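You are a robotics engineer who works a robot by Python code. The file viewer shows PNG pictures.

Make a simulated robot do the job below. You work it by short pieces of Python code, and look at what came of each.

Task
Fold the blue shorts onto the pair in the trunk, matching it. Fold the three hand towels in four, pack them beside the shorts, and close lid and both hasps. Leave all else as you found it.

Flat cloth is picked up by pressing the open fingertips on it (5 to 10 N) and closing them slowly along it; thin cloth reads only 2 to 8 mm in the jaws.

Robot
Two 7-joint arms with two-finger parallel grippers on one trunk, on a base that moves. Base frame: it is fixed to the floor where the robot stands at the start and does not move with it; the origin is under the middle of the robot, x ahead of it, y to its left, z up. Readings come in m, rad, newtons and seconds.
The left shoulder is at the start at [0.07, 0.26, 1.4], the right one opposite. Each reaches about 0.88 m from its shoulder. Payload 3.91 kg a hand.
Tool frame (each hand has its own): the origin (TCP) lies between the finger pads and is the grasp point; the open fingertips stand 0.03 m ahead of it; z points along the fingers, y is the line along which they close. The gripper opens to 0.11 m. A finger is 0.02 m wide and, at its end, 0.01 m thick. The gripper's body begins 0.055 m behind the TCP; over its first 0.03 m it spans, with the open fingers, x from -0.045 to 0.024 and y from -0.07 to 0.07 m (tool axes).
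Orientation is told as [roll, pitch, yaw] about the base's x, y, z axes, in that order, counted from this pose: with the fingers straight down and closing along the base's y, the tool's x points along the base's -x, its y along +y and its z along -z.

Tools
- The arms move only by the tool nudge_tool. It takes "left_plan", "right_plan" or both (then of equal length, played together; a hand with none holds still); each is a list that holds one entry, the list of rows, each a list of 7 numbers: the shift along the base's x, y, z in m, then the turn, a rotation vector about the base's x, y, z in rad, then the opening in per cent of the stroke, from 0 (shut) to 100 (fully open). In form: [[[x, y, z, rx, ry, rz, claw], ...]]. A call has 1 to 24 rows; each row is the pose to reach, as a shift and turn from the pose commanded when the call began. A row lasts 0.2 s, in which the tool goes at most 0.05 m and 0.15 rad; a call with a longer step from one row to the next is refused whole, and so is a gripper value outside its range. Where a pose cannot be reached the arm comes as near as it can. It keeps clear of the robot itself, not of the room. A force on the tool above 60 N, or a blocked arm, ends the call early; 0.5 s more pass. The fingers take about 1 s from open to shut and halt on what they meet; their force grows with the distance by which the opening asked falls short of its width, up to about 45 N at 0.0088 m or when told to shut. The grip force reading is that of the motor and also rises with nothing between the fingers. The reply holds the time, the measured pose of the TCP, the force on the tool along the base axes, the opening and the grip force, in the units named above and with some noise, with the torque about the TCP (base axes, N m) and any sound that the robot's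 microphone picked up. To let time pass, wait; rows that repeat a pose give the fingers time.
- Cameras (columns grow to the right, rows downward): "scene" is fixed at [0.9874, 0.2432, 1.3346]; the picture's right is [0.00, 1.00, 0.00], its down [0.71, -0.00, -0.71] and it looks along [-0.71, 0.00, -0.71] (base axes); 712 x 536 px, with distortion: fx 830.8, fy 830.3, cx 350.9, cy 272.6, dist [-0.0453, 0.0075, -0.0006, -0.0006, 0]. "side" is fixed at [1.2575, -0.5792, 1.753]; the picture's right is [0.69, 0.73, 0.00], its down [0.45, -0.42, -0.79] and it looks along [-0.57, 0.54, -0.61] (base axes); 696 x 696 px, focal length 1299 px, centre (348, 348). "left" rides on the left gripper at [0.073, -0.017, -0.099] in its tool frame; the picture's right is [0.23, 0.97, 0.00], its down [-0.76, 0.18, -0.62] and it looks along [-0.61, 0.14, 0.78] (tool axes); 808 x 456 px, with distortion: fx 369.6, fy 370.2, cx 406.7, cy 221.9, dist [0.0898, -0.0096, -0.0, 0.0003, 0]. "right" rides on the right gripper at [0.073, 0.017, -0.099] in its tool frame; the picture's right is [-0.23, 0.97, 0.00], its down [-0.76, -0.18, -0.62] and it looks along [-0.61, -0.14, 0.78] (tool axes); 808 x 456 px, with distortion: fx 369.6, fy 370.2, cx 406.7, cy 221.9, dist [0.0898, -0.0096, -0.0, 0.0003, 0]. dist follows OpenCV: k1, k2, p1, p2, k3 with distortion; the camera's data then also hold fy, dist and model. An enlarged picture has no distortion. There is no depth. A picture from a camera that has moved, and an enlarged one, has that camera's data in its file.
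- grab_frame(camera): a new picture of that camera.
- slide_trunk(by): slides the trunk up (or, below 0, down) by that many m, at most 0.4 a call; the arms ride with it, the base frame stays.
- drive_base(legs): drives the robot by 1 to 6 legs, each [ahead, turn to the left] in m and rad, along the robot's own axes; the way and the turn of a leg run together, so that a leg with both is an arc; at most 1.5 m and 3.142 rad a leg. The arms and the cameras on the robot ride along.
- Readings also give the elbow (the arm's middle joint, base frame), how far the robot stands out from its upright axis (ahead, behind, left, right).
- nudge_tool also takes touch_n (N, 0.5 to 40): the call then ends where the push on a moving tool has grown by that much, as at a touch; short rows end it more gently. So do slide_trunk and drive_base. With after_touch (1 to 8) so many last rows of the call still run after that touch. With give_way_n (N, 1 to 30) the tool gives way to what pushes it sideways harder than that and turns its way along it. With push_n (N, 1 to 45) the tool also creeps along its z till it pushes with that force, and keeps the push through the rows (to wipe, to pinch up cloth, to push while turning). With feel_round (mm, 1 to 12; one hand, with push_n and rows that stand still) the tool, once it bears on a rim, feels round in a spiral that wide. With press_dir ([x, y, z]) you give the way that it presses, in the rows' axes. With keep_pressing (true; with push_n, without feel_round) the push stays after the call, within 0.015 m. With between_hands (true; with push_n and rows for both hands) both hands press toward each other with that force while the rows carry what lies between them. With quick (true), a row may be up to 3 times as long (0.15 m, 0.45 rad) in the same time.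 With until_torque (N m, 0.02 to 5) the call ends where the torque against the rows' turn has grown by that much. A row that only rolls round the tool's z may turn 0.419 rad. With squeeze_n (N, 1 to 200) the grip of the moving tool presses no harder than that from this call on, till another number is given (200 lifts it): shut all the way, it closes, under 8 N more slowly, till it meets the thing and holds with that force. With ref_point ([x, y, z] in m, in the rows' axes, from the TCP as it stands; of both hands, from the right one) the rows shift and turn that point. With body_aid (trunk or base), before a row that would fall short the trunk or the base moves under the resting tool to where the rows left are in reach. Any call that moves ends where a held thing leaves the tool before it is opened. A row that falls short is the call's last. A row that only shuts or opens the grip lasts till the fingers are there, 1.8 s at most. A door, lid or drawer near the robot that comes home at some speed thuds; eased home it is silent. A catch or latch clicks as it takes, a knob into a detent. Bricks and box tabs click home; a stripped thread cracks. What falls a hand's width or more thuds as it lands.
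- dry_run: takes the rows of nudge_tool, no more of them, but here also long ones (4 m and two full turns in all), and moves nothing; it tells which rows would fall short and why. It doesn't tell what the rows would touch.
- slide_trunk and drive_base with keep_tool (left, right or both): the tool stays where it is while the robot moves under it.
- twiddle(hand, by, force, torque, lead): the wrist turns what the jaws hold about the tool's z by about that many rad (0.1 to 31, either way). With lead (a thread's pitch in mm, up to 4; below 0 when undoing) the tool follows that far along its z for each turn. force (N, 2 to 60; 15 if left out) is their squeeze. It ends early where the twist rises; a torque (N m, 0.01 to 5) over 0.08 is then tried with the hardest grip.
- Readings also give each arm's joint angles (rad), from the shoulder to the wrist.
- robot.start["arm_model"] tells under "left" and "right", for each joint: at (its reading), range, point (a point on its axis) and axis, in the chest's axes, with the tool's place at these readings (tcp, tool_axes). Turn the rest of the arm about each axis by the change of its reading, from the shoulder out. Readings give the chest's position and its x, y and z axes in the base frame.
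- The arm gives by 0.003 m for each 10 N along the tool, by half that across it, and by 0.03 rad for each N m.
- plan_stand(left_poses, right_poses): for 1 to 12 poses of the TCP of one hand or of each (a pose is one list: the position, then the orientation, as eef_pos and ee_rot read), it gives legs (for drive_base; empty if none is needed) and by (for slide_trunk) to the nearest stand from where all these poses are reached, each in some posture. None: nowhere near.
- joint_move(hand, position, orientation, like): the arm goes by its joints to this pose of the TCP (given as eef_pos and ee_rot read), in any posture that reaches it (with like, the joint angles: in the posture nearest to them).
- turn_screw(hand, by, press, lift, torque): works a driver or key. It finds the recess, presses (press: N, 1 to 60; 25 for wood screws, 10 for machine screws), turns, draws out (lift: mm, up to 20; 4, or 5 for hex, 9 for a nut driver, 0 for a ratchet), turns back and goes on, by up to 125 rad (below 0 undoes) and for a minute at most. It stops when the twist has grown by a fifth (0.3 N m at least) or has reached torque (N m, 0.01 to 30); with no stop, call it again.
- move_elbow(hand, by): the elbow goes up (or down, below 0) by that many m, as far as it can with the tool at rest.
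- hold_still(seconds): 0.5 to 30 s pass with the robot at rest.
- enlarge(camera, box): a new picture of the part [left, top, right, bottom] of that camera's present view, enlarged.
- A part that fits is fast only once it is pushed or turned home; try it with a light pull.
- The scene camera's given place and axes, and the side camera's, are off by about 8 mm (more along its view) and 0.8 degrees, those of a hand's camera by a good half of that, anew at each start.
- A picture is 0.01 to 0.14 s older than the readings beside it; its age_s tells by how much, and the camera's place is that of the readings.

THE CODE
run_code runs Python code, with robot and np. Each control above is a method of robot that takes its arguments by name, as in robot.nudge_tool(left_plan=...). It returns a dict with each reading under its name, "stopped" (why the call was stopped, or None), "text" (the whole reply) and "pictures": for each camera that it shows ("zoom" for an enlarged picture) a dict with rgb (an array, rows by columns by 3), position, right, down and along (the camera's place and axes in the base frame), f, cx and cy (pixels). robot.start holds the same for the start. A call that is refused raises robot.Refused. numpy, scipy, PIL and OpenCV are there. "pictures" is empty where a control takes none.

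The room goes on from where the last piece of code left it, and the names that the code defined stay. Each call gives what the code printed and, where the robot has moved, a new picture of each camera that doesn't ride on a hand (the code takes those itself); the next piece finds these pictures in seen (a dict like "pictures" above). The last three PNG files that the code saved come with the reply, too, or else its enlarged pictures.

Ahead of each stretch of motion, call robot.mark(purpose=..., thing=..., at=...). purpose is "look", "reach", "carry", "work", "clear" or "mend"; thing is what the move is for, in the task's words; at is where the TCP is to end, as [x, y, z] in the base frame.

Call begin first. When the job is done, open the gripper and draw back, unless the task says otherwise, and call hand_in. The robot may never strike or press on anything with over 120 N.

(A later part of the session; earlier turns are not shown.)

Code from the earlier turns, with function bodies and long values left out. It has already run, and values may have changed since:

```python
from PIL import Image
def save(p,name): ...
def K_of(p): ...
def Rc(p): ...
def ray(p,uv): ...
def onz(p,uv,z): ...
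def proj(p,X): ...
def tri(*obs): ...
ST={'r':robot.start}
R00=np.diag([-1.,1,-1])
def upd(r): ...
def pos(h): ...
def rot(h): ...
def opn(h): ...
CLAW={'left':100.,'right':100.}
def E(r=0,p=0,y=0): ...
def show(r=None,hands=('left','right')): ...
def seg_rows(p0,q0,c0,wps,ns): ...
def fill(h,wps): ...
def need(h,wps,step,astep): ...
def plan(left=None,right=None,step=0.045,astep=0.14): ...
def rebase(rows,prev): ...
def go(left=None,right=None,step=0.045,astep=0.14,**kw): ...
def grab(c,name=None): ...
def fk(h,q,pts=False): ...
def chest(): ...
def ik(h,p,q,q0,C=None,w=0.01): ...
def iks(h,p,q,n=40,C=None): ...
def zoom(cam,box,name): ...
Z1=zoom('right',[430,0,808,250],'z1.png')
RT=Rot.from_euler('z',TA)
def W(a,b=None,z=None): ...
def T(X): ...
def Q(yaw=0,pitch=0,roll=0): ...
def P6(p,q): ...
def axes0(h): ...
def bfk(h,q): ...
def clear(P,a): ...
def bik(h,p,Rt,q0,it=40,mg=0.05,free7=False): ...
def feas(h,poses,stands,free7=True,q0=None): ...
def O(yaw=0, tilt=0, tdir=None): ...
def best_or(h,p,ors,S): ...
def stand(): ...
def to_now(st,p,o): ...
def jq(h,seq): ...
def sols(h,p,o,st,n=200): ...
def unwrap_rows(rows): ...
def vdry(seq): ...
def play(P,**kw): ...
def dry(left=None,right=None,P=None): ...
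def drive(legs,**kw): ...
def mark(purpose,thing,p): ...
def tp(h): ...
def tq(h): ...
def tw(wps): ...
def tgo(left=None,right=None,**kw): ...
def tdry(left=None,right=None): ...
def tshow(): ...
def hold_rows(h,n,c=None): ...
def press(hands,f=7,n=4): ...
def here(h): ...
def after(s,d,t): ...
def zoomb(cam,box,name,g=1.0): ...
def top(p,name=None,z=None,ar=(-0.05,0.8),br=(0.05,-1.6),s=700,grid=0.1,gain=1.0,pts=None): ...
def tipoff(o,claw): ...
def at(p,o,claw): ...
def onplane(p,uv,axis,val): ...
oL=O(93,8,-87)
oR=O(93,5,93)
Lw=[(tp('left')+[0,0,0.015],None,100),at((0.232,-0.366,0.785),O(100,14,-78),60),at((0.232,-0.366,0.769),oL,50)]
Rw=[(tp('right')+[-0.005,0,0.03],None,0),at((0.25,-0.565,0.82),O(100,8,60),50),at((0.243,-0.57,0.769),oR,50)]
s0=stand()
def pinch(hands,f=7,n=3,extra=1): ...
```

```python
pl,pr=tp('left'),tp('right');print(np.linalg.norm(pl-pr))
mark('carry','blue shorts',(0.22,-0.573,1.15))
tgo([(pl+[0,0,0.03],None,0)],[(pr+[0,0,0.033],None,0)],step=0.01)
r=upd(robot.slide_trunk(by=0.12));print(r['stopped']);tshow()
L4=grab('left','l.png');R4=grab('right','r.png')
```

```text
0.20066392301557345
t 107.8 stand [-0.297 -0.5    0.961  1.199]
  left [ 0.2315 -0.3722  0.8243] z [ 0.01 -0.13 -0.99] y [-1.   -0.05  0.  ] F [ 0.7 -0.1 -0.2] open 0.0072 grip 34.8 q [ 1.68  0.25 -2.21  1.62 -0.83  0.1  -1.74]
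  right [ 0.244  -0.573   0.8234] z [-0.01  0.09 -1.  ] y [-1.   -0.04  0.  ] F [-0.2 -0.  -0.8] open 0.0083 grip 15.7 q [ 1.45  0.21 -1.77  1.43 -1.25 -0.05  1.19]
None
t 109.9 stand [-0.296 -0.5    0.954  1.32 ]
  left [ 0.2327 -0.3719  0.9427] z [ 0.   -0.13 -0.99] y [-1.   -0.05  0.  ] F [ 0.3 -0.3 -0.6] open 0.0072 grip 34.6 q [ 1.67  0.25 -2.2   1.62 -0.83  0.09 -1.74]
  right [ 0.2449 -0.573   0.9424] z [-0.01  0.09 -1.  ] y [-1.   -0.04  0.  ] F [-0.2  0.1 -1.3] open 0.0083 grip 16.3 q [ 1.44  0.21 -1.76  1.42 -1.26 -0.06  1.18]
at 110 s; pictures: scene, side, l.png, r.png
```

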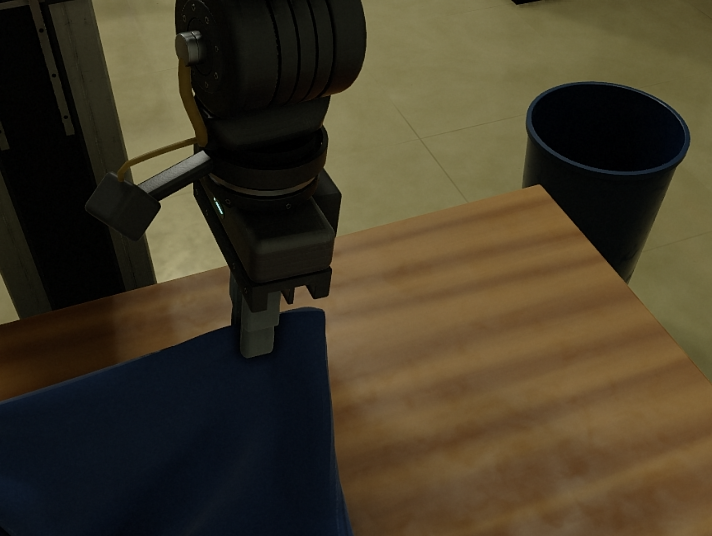

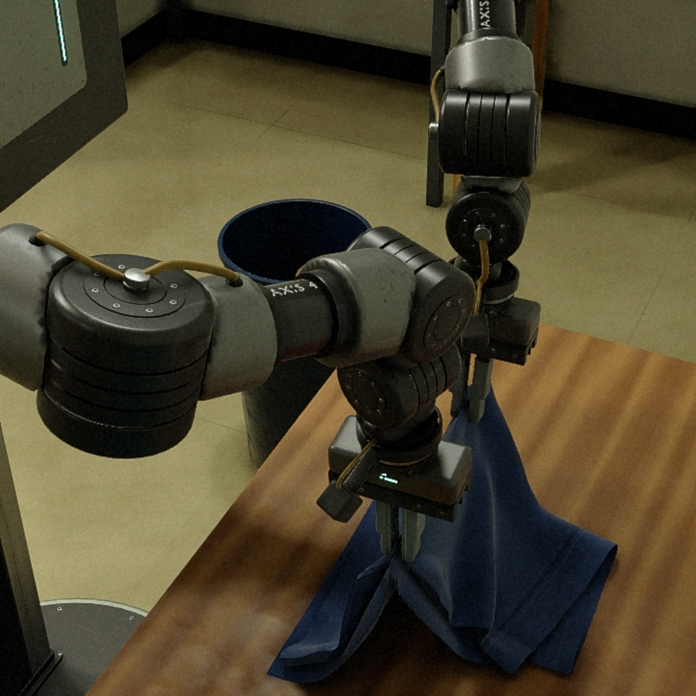

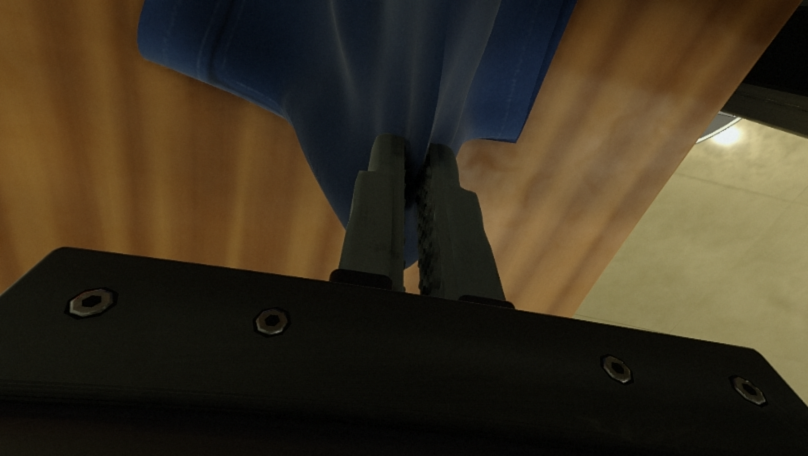

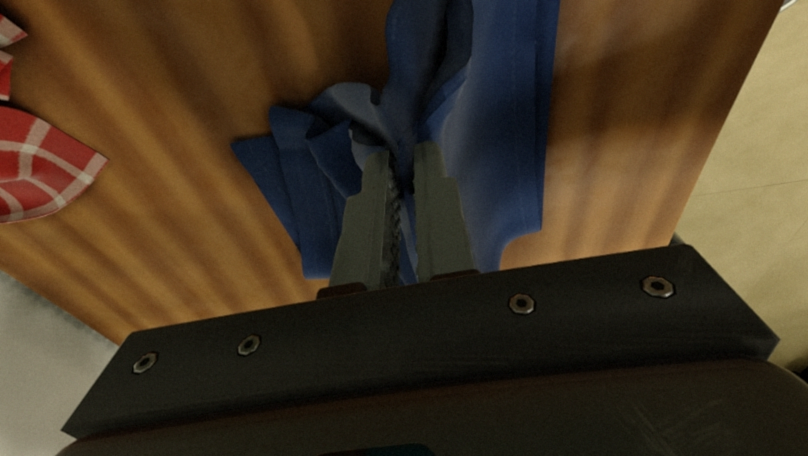

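```python
Lw=[((0.232,-0.372,1.07),O(91,12,-40),0),((0.215,-0.372,1.19),O(90,25,-10),0)]
Rw=[((0.236,-0.574,1.07),O(91,12,15),0),((0.215,-0.574,1.19),O(90,25,5),0)]
r=tdry(Lw,Rw)
if 'every row' in r['text']: tgo(Lw,Rw,step=0.025)
L4=grab('left','l.png');R4=grab('right','r.png')
```

```text
every row is in reach
t 113.0 stand [-0.298 -0.5    0.961  1.32 ]
  left [ 0.2132 -0.3721  1.1912] z [ 0.42 -0.08 -0.91] y [-0.91 -0.01 -0.42] F [ 0.3 -2.  -1. ] open 0.0072 grip 33.6 q [ 2.22  0.32 -2.04  2.13 -1.04 -0.04 -1.4 ]
  right [ 0.2134 -0.5738  1.1911] z [ 0.42  0.04 -0.9 ] y [-0.91  0.   -0.42] F [ 0.3  1.9 -1.4] open 0.0079 grip 13.9 q [ 2.15  0.21 -1.92  2.07 -1.18 -0.03  1.84]
at 114 s; pictures: scene, side, l.png, r.png
```

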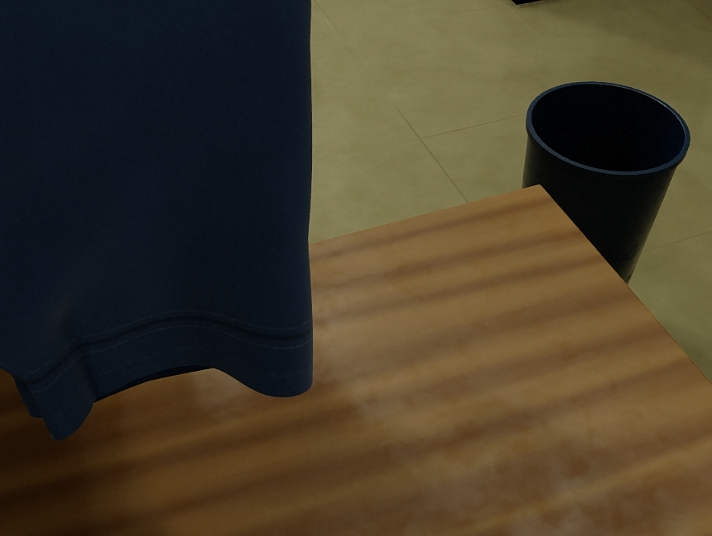

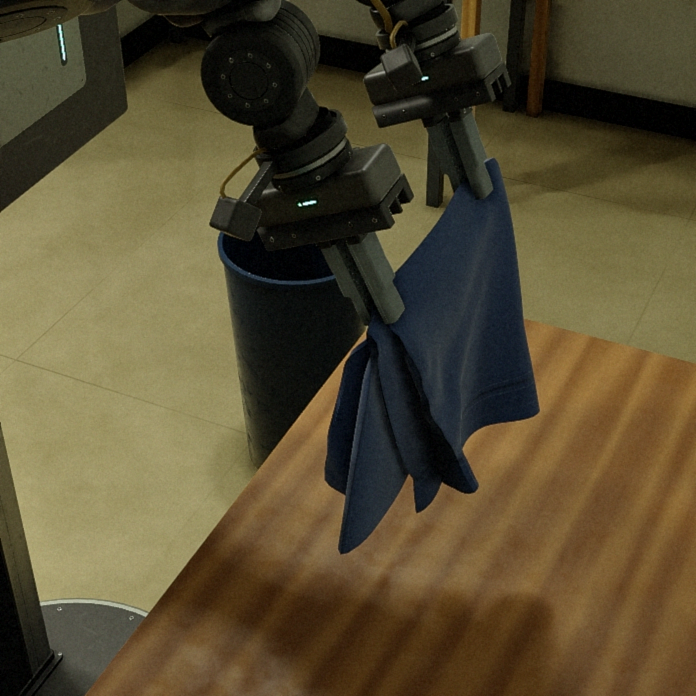

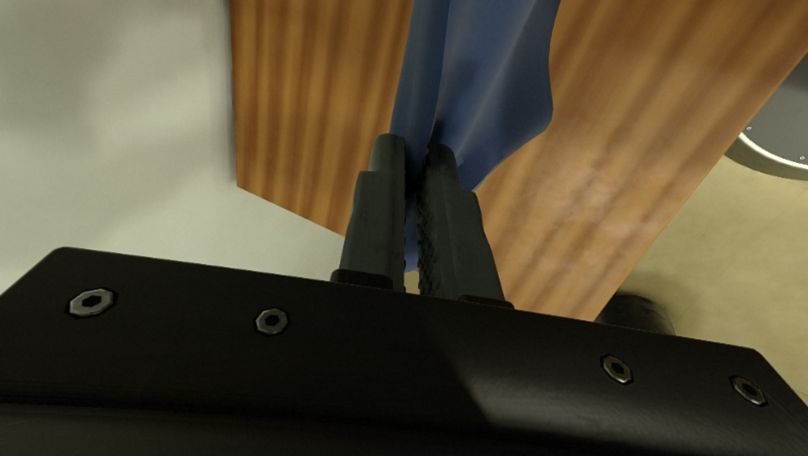

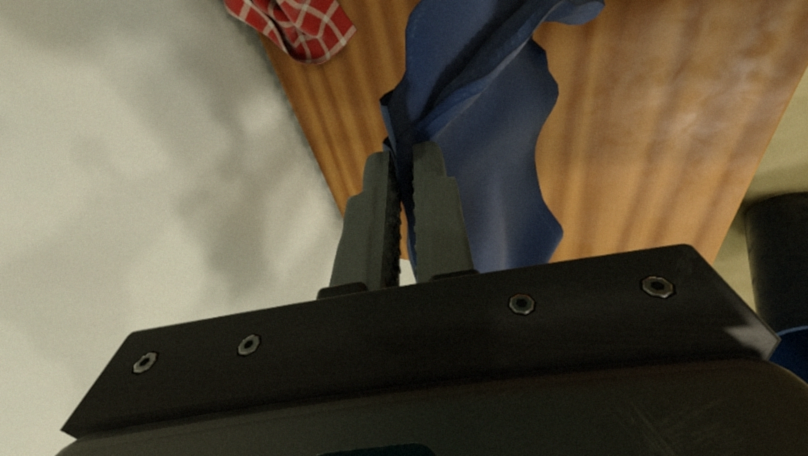

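```python
D=seen['side'];S=seen['scene']
for nm,obs in (('waist fold corner',[(S,(311,390)),(D,(539,411))]),('waist outer top',[(S,(58,440)),(D,(477,490))]),('leg corner',[(R4,(603,5)),(D,(343,553))]),('waist outer low',[(S,(33,417)),(D,(420,512))])):
    X,e=tri(*obs);print(nm,T(X),e)
Za=zoomb('side',[270,140,600,580],'z1.png',1.9)
print(T(ST['r']['left_elbow']),T(ST['r']['right_elbow']))
```

```text
waist fold corner [ 0.2998 -0.3642  0.9257] [0.0032, 0.0032]
waist outer top [ 0.2909 -0.5105  0.9411] [0.0014, 0.0014]
leg corner [ 0.1761 -0.5308  0.8286] [0.0072, 0.0072]
waist outer low [ 0.244  -0.5277  0.9093] [0.0017, 0.0017]
[ 0.0685 -0.1413  1.531 ] [ 0.0974 -0.8025  1.519 ]
at 115 s; pictures: z1.png
```

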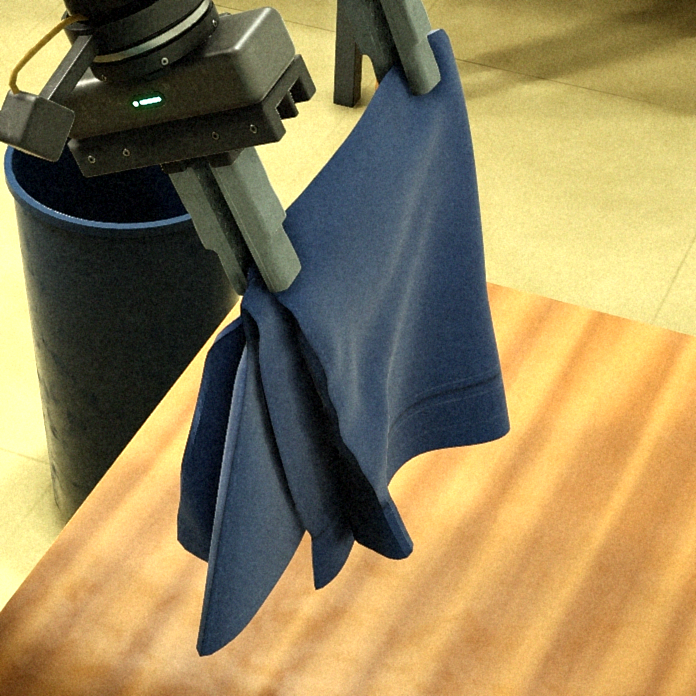

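```python
mark('carry','blue shorts',(0.2,-1.17,1.19))
drive([(0,-85.5),(0.29,0),(0,52.5)]);tshow()
L4=grab('left','l.png');R4=grab('right','r.png')
```

```text
drive None [ -0.2593  -0.7907 -29.2248   1.3198]
t 123.5 stand [ -0.259  -0.791 -29.225   1.32 ]
  left [ 0.2471 -0.9371  1.1909] z [ 0.32 -0.27 -0.91] y [-0.79  0.44 -0.41] F [-0.4 -1.6 -1.3] open 0.0065 grip 30.1 q [ 2.22  0.32 -2.04  2.12 -1.04 -0.04 -1.39]
  right [ 0.1455 -1.112   1.1904] z [ 0.39 -0.17 -0.91] y [-0.78  0.46 -0.42] F [ 0.8  0.8 -1.2] open 0.0068 grip 8.1 q [ 2.15  0.21 -1.92  2.06 -1.19 -0.03  1.84]
at 124 s; pictures: scene, side, l.png, r.png
```

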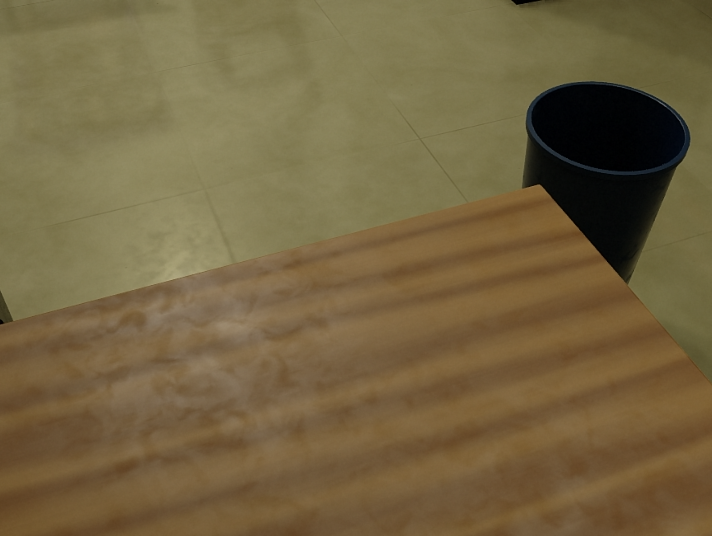

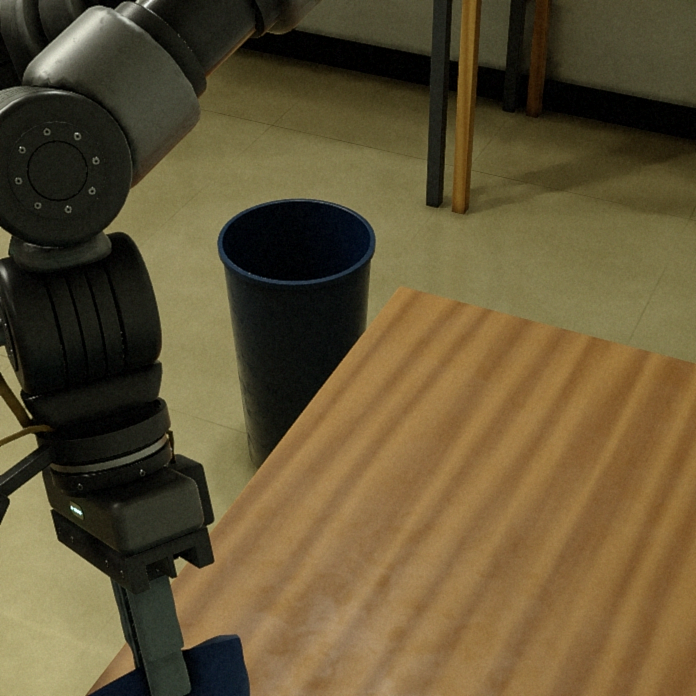

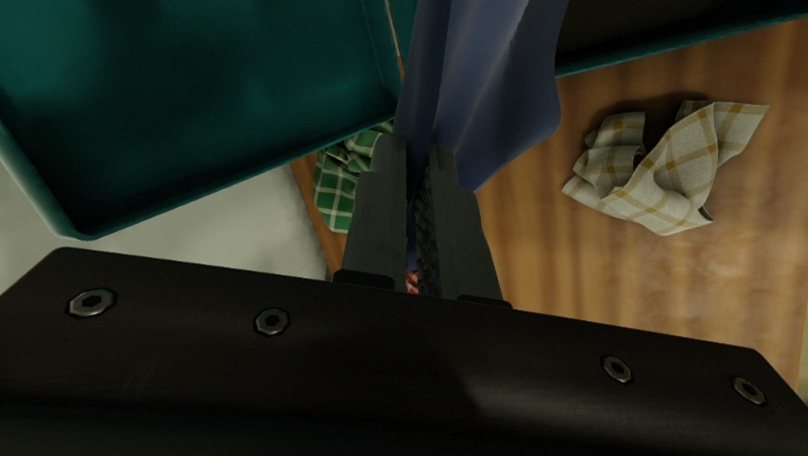

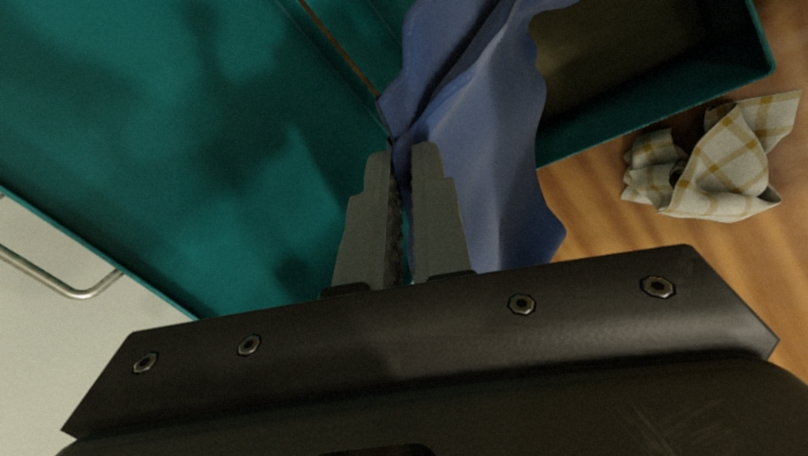

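```python
print('front-left rim',T(onz(R4,(773,72),0.87)),proj(R4,W(0.0593,-0.9346,0.8695)))
print('left rim',T(onz(R4,(540,167),0.87)),T(onz(L4,[(560,75),(800,17)],0.87)))
print('hinge line',T(onz(R4,[(302,0),(376,97)],0.87)),T(onz(L4,[(386,0),(403,75)],0.87)))
for b in (-0.925,-0.935): print('lid corner',onplane(L4,[(82,237),(390,120)],1,b))
# lid top edge: ray of corner in left picture against the plane of the edge in the right picture
o,v=ray(R4,np.array([(0,186),(198,318)]));n=np.cross(v[0],v[1]);o2,v2=ray(L4,(80,236));t=((o-o2)@n)/(v2@n);print('lid corner by two views',T(o2+t*v2))
o,v=ray(R4,np.array([(2,187),(198,318),(118,272),(85,295)]));print(RT.inv().apply(v),T(o))
L6,R6=L4,R4
```

```text
front-left rim [ 0.0616 -0.9382  0.87  ] [778.5918  73.6949]
left rim [ 0.2605 -0.9393  0.87  ] [[ 0.219  -0.9378  0.87  ]
 [ 0.0602 -0.9381  0.87  ]]
hinge line [[ 0.3822 -1.2596  0.87  ]
 [ 0.3881 -1.128   0.87  ]] [[ 0.3827 -1.0489  0.87  ]
 [ 0.3822 -0.9749  0.87  ]]
lid corner [[ 0.5109 -0.925   1.1659]
 [ 0.4312 -0.925   0.8347]]
lid corner [[ 0.4529 -0.935   1.1889]
 [ 0.3877 -0.935   0.9179]]
lid corner by two views [ 0.4692 -0.9331  1.183 ]
[[ 0.9436 -0.2677 -0.1947]
 [ 0.9707  0.1296 -0.2024]
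 [ 0.9804 -0.0483 -0.1909]
 [ 0.9901 -0.0538 -0.13  ]] [ 0.059  -1.1505  1.2695]
at 124 s; pictures: none, as the robot has not moved
```

```python
def tipc(p,o,c): return (np.array(p)-0.03*(o.as_matrix()@R00)[:,2],o,c)
bL,bR=-0.991,-1.191
def both(path,c=0):
    return [tipc((a,bL,z),O(90,t,-8*min(1,25/max(t,1))),c) for a,z,t in path],[tipc((a,bR,z),O(90,t,4),c) for a,z,t in path]
full=[(0.255,1.15,30),(0.27,1.10,33),(0.29,1.06,36),(0.335,1.025,40),(0.345,0.985,40),(0.295,0.95,38),(0.2,0.878,24),(0.11,0.80,8)]
r=tdry(*both(full))
if 'every row' in r['text']:
    mark('carry','blue shorts',both(full)[1][-1][0])
    tgo(*both(full[:3]),step=0.02,astep=0.07,squeeze_n=40)
    L4=grab('left','l.png');R4=grab('right','r.png')
```

```text
every row is in reach
t 129.3 stand [ -0.259  -0.79  -29.265   1.319]
  left [ 0.2732 -0.9894  1.0832] z [ 0.58 -0.06 -0.81] y [-0.81 -0.02 -0.58] F [ 0.5 -1.8 -0.9] open 0.0058 grip 41.5 q [ 1.99 -0.1  -2.22  1.83 -1.21 -0.24 -0.75]
  right [ 0.2732 -1.1912  1.0837] z [ 0.58  0.04 -0.81] y [-0.81  0.02 -0.58] F [-0.1  0.5 -1.4] open 0.005 grip 45.3 q [ 1.8   0.36 -2.04  1.61 -0.68 -0.2   0.74]
at 130 s; pictures: scene, side, l.png, r.png
```

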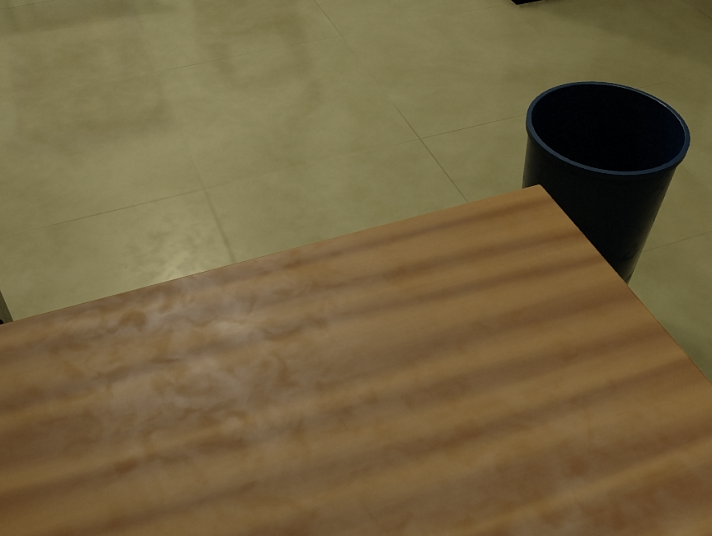

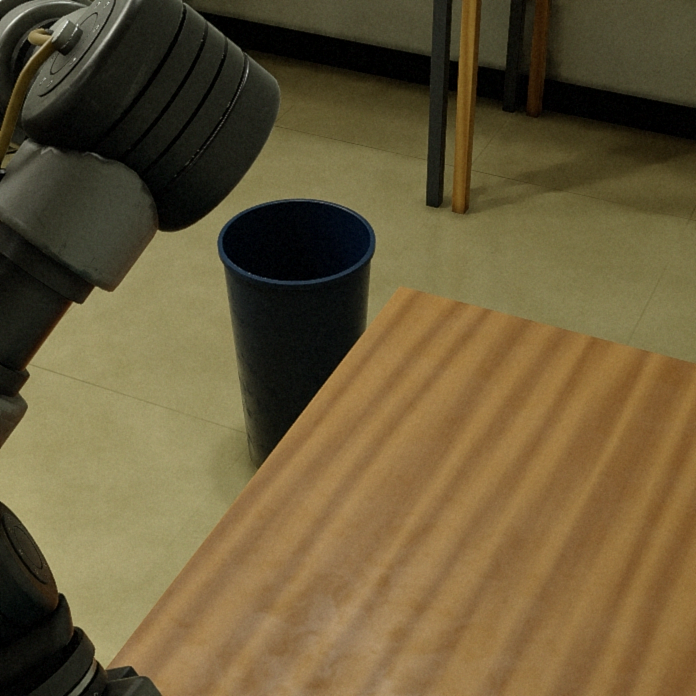

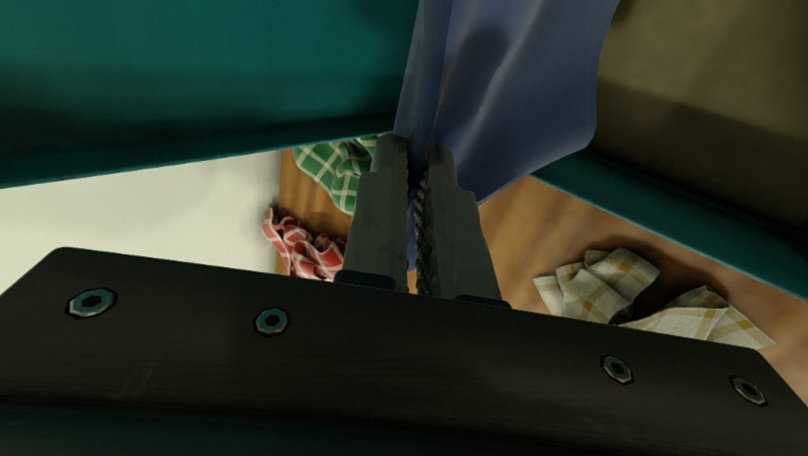

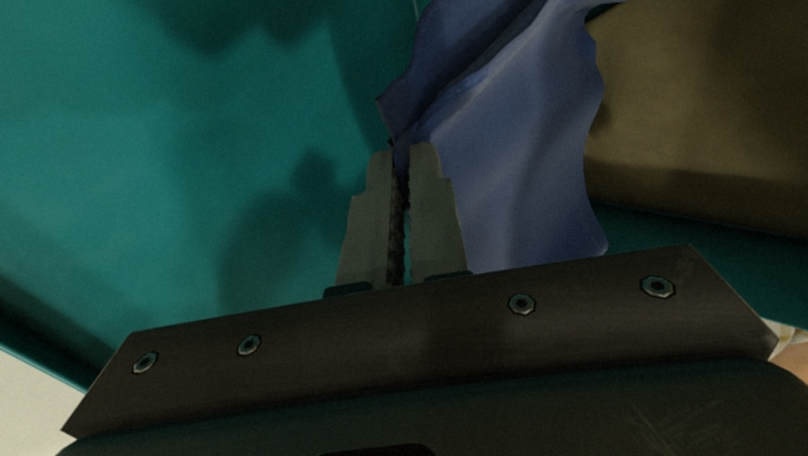

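```python
X,e=tri((L4,(590,142)),(R4,(606,250)));print('leg inner corner',T(X),e)
tgo(*both(full[3:6]),step=0.02,astep=0.07)
L4=grab('left','l.png');R4=grab('right','r.png')
```

```text
leg inner corner [ 0.2482 -0.9832  0.8797] [0.0004, 0.0004]
t 133.7 stand [ -0.259  -0.79  -29.26    1.321]
  left [ 0.275  -0.9895  0.9743] z [ 0.62 -0.06 -0.78] y [-0.79 -0.02 -0.62] F [ 0.3 -3.2 -0.4] open 0.0058 grip 41.6 q [ 1.71 -0.15 -2.31  1.67 -1.23 -0.46 -0.75]
  right [ 0.2759 -1.1929  0.974 ] z [ 0.62  0.05 -0.79] y [-0.79  0.01 -0.62] F [-0.2  2.6 -0.9] open 0.005 grip 45.2 q [ 1.57  0.34 -2.1   1.5  -0.46 -0.31  0.57]
at 134 s; pictures: scene, side, l.png, r.png
```

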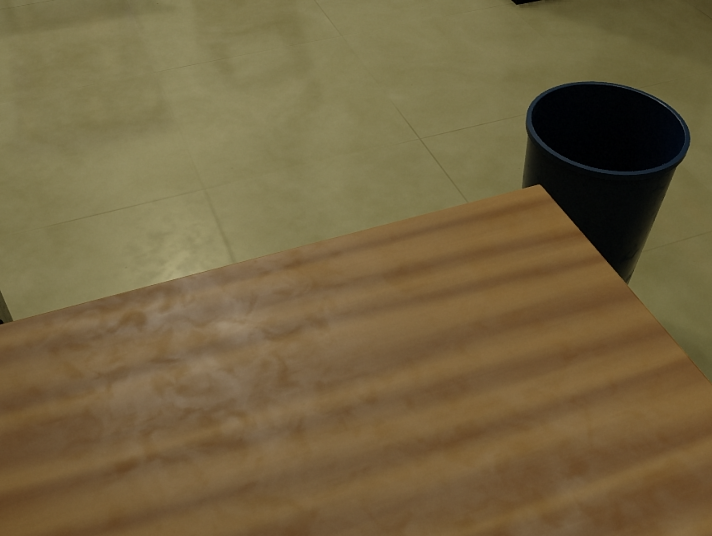

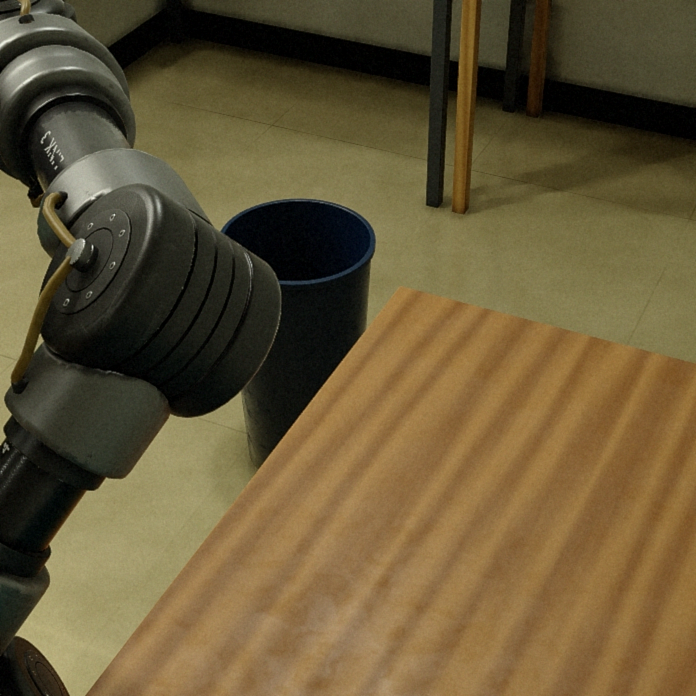

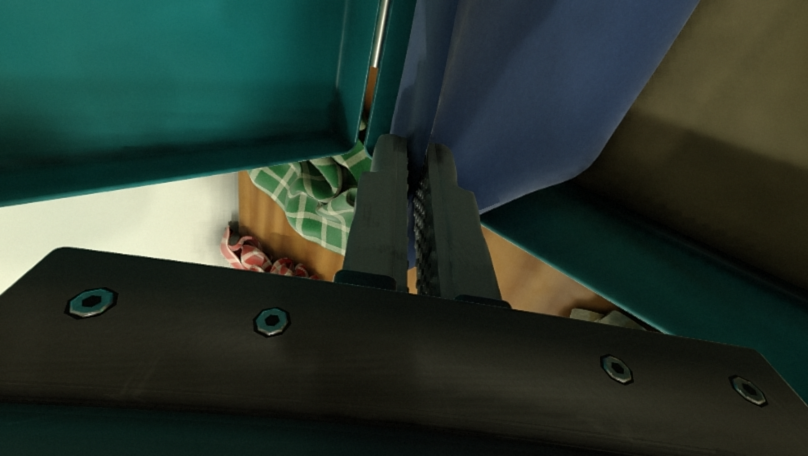

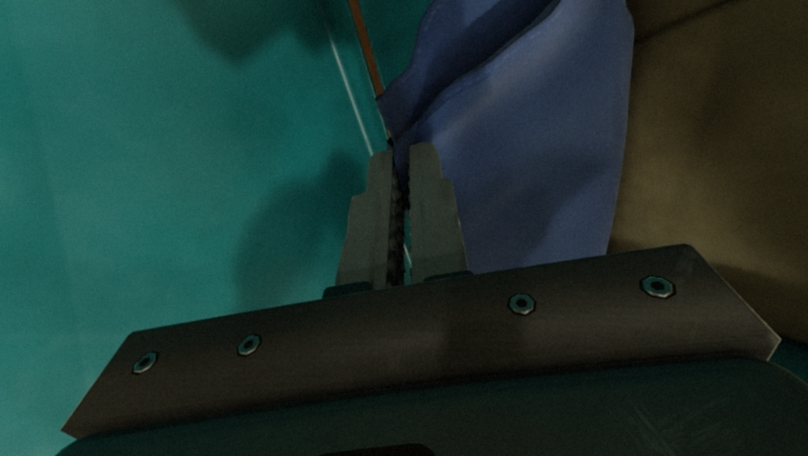

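```python
print(T(onz(L4,[(585,174),(698,0)],0.78)),T(onz(R4,[(607,255),(633,40),(628,0)],0.78)))
tgo(*both([(0.25,0.925,32),(0.2,0.882,24)]),step=0.02,astep=0.07)
L4=grab('left','l.png');R4=grab('right','r.png')
```

```text
[[ 0.2493 -0.9641  0.78  ]
 [ 0.2481 -1.0707  0.78  ]] [[ 0.2553 -0.9882  0.78  ]
 [ 0.2605 -1.1719  0.78  ]
 [ 0.2663 -1.1928  0.78  ]]
t 136.3 stand [ -0.259  -0.791 -29.26    1.318]
  left [ 0.1887 -0.9894  0.9096] z [ 0.4  -0.05 -0.92] y [-0.92 -0.01 -0.4 ] F [ 0.6 -2.  -0.2] open 0.0058 grip 40.5 q [ 1.56 -0.14 -2.2   1.69 -1.2  -0.41 -0.76]
  right [ 0.1873 -1.1915  0.9094] z [ 0.41  0.03 -0.91] y [-0.91  0.01 -0.41] F [ 0.2  1.2 -0.6] open 0.005 grip 45.3 q [ 1.54  0.37 -2.17  1.62 -0.61 -0.3   0.67]
at 137 s; pictures: scene, side, l.png, r.png
```

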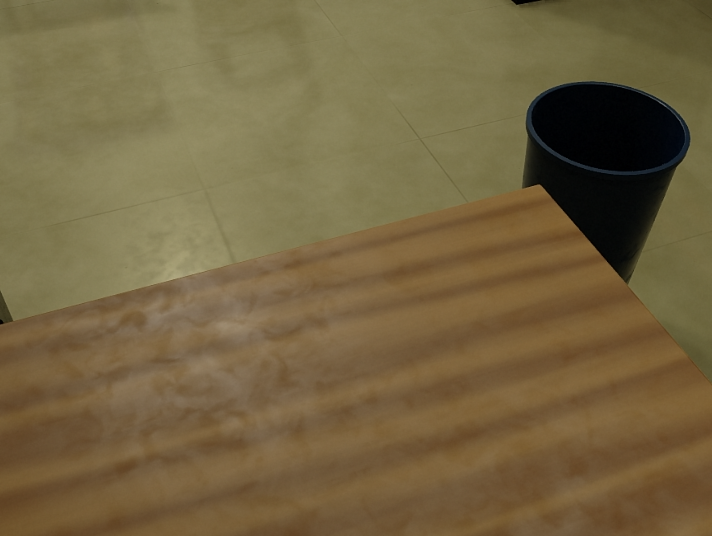

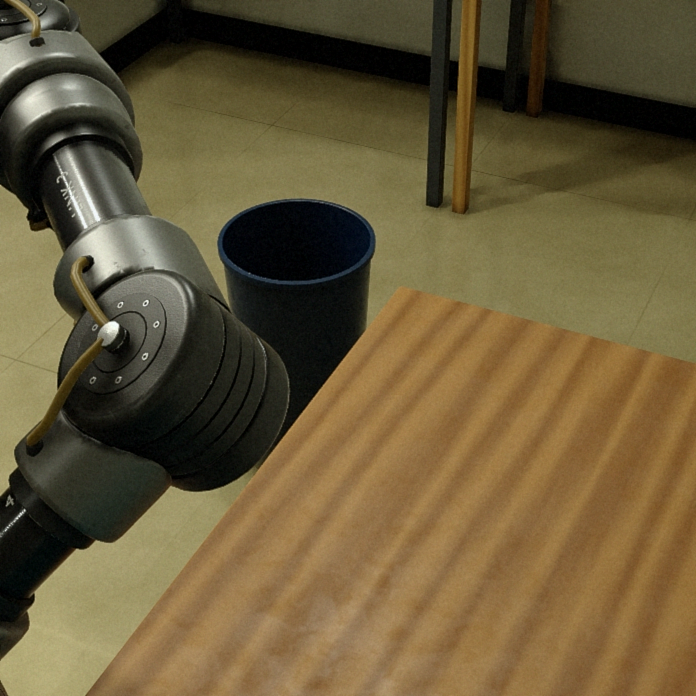

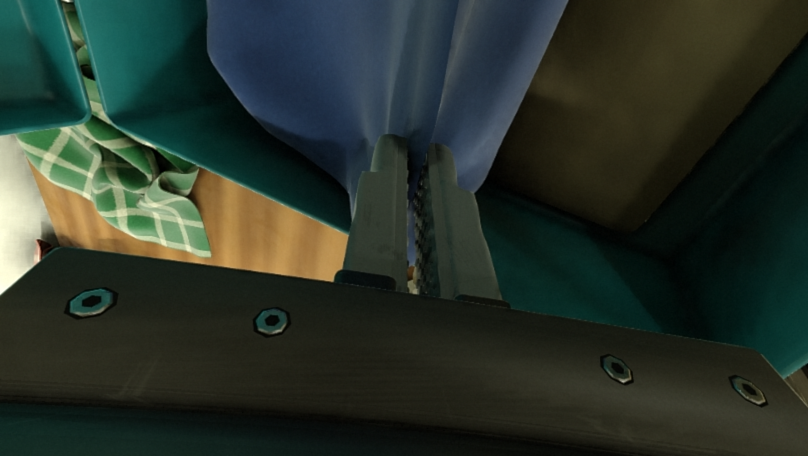

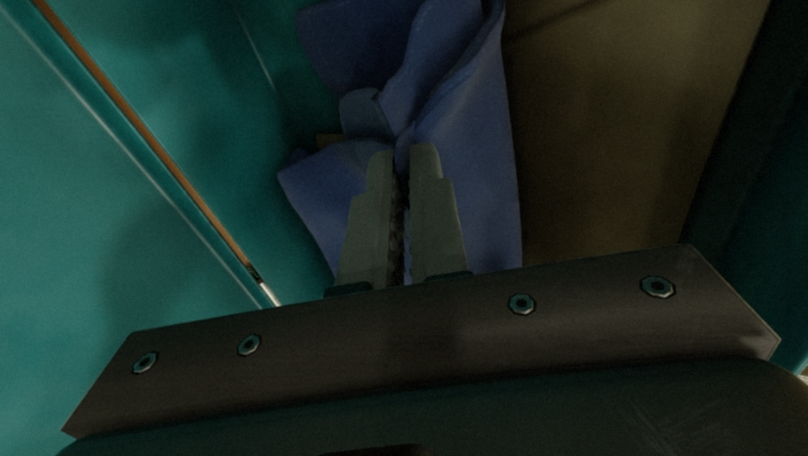

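```python
tgo(*both([(0.15,0.84,14),(0.112,0.812,5),(0.106,0.803,2)]),step=0.015,astep=0.07,touch_n=10)
L4=grab('left','l.png');R4=grab('right','r.png')
```

```text
t 141.7 stand [ -0.259  -0.79  -29.265   1.32 ]
  left [ 0.1048 -0.9907  0.8334] z [ 0.04 -0.01 -1.  ] y [-1.   -0.   -0.04] F [ 0.5 -2.9  1. ] open 0.0054 grip 39.7 q [ 1.37 -0.11 -2.16  1.54 -1.02 -0.22 -0.97]
  right [ 0.1051 -1.1911  0.8336] z [ 0.04  0.   -1.  ] y [-1.   -0.   -0.04] F [0.9 3.  1.3] open 0.005 grip 44.3 q [ 1.4   0.3  -2.15  1.48 -0.9  -0.13  0.67]
at 142 s; pictures: scene, side, l.png, r.png
```

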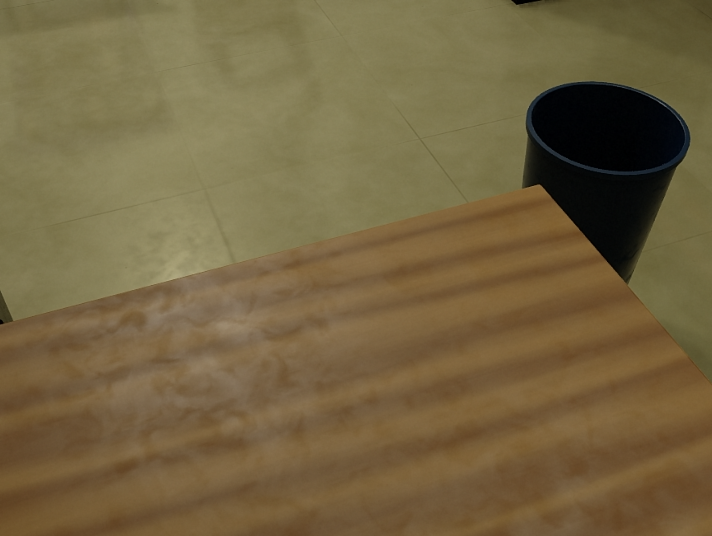

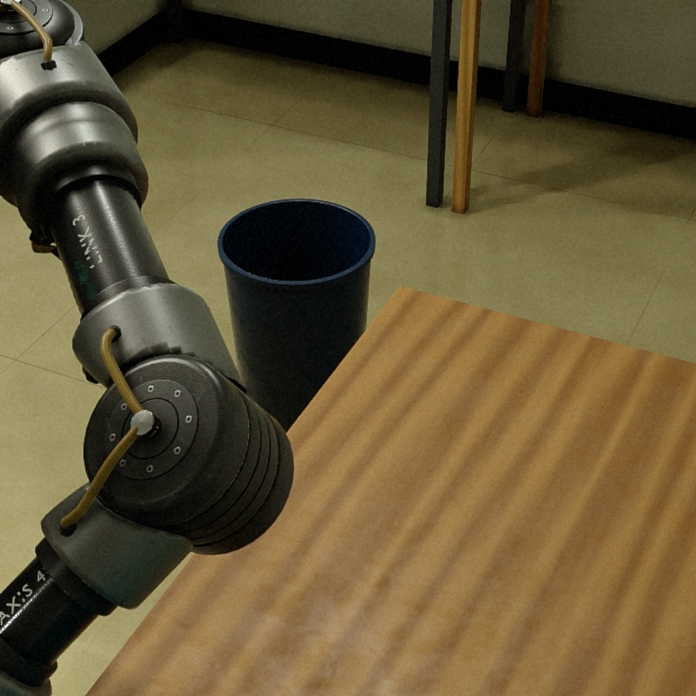

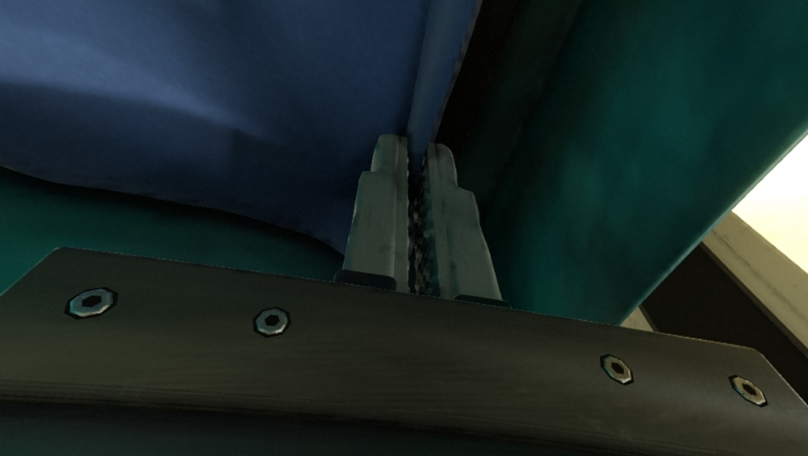

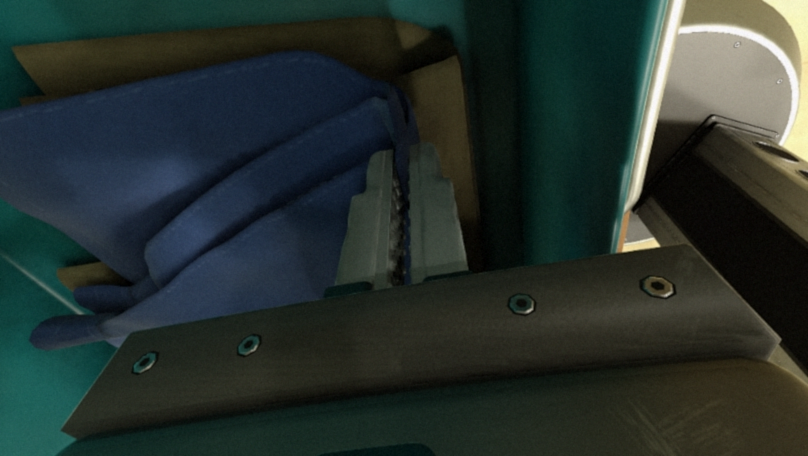

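```python
print('ref outer',T(onz(R4,[(385,17),(13,46),(458,57),(478,230),(57,272)],0.777)))
print('blue outer',T(onz(R4,[(300,52),(0,110),(380,85)],0.787)))
print('blue waist',T(onz(R4,[(30,340),(75,293),(146,250)],0.80)))
print('blue left',T(onz(L4,[(0,166),(180,205),(330,243)],0.79)))
def bright(p,name,g=2.0): Image.fromarray((np.clip(p['rgb']/255.*g,0,1)**0.85*255).astype(np.uint8)).save(name)
bright(L4,'z1.png',2.2);bright(R4,'z2.png',2.2)
```

```text
ref outer [[ 0.1049 -1.2391  0.777 ]
 [ 0.2458 -1.2558  0.777 ]
 [ 0.0806 -1.22    0.777 ]
 [ 0.0819 -1.1305  0.777 ]
 [ 0.3311 -1.1461  0.777 ]]
blue outer [[ 0.1368 -1.2365  0.787 ]
 [ 0.2612 -1.2376  0.787 ]
 [ 0.1113 -1.2195  0.787 ]]
blue waist [[ 0.3551 -1.1163  0.8   ]
 [ 0.2982 -1.148   0.8   ]
 [ 0.2421 -1.1688  0.8   ]]
blue left [[ 0.2721 -0.9399  0.79  ]
 [ 0.2037 -0.9374  0.79  ]
 [ 0.1332 -0.9315  0.79  ]]
at 142 s; pictures: z1.png, z2.png
```

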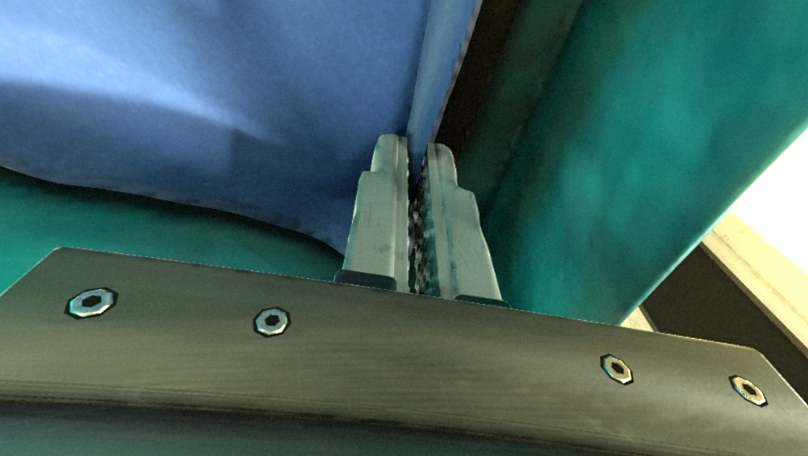

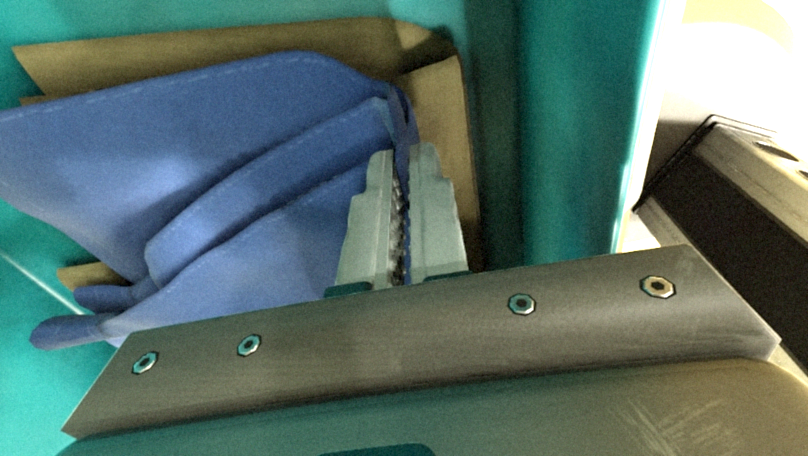

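```python
pl,pr=tp('left'),tp('right')
dl=np.array([-0.011,-0.013,0]);dr=np.array([-0.011,-0.011,0])
mark('carry','blue shorts',pr+dr)
tgo([(pl+dl,O(90,0),0)],[(pr+dr,O(90,0),0)],step=0.008)
pl,pr=tp('left'),tp('right')
mark('clear','blue shorts',(0.2,-1.27,1.03))
tgo([(pl,None,20),(pl+[0,0,0.0],None,20),(pl+[-0.003,0,0.035],None,20),(pl+[0.01,0,0.09],None,25)],[(pr,None,20),(pr,None,20),(pr+[-0.003,0,0.035],None,20),(pr+[0.01,0,0.09],None,25)],step=0.025)
Lw=[((0.16,-0.95,1.02),O(140,20,0),60)];Rw=[((0.2,-1.2,1.03),O(160,30,0),60)]
r=tdry(Lw,Rw)
if 'every row' in r['text']: tgo(Lw,Rw)
L4=grab('left','l.png');R4=grab('right','r.png')
```

```text
t 143.5 stand [ -0.259  -0.79  -29.254   1.32 ]
  left [ 0.0937 -1.0031  0.8339] z [ 0.  0. -1.] y [-1. -0. -0.] F [ 1.2 -1.6  0.6] open 0.0054 grip 40.0 q [ 1.36 -0.14 -2.14  1.49 -1.02 -0.17 -0.98]
  right [ 0.095  -1.2018  0.8335] z [-0.   -0.01 -1.  ] y [-1. -0.  0.] F [1.6 2.3 0.3] open 0.0047 grip 44.6 q [ 1.41  0.31 -2.16  1.47 -0.93 -0.1   0.66]
t 150.3 stand [ -0.259  -0.79  -29.265   1.32 ]
  left [ 0.1042 -1.0028  0.923 ] z [-0.01  0.   -1.  ] y [-1. -0.  0.] F [ 0.5 -0.2  0. ] open 0.0274 grip 0.0 q [ 1.53 -0.08 -2.02  1.68 -1.13 -0.08 -0.88]
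  right [ 0.1042 -1.2018  0.9234] z [-0.   -0.01 -1.  ] y [-1. -0.  0.] F [ 0.1 -0.5 -0.4] open 0.0259 grip 0.0 q [ 1.57  0.35 -2.07  1.63 -1.08 -0.03  0.75]
every row is in reach
t 153.0 stand [ -0.259  -0.79  -29.265   1.32 ]
  left [ 0.1603 -0.9493  1.0207] z [ 0.34  0.   -0.94] y [-0.6  -0.76 -0.22] F [ 0.5 -0.4  0. ] open 0.0662 grip 0.0 q [ 1.86 -0.1  -2.11  2.03 -1.24 -0.16  0.32]
  right [ 0.2004 -1.2002  1.0299] z [ 0.5  -0.   -0.87] y [-0.3  -0.94 -0.17] F [ 0.1 -0.6 -0.2] open 0.0659 grip 0.1 q [ 1.79  0.42 -2.16  1.8  -0.69 -0.3  -0.42]
at 153 s; pictures: scene, side, l.png, r.png
```

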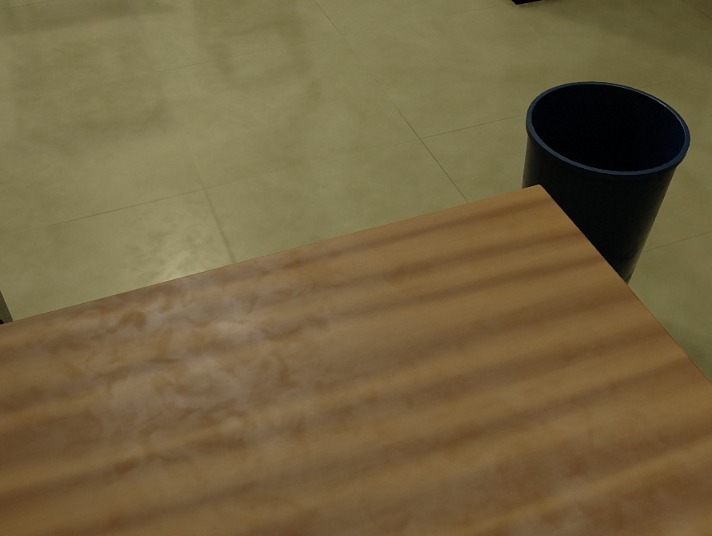

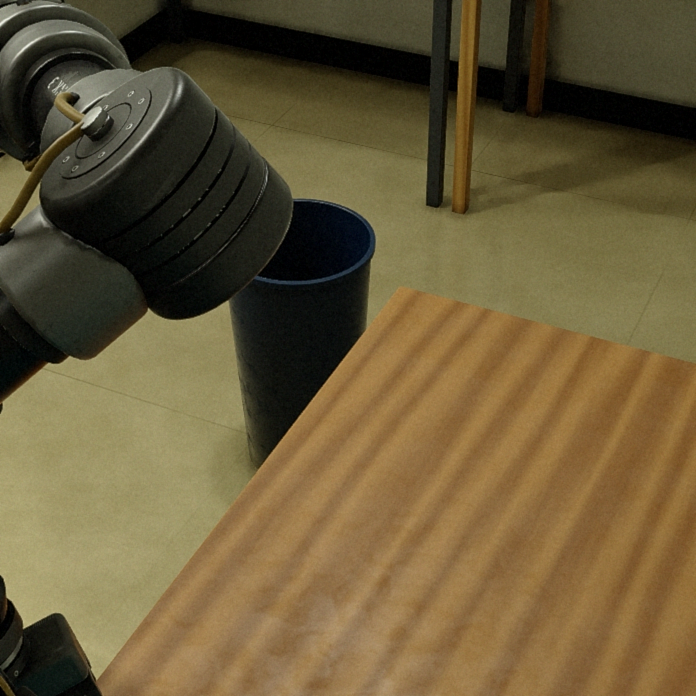

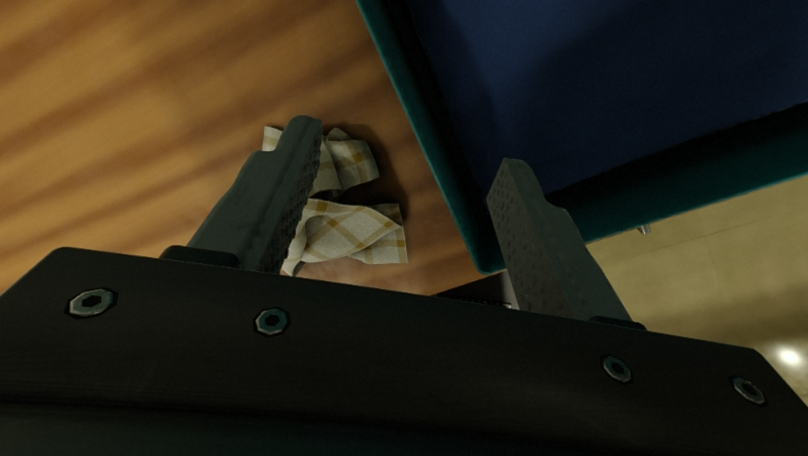

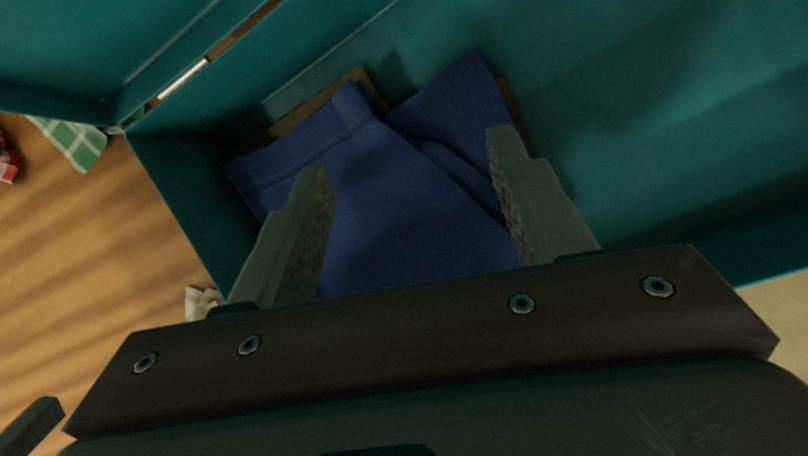

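```python
Zr=zoomb('right',[190,30,590,290],'z1.png',2.2)
_=top(R4,'t1.png',z=0.785,ar=(0.03,0.42),br=(-0.88,-1.52),s=1500,gain=2.2,grid=0.05)
_=top(L4,'t2.png',z=0.785,ar=(0.03,0.42),br=(-0.66,-1.3),s=1500,gain=2.8,grid=0.05)
L7,R7=L4,R4
```

```text
at 153 s; pictures: z1.png, t1.png, t2.png
```

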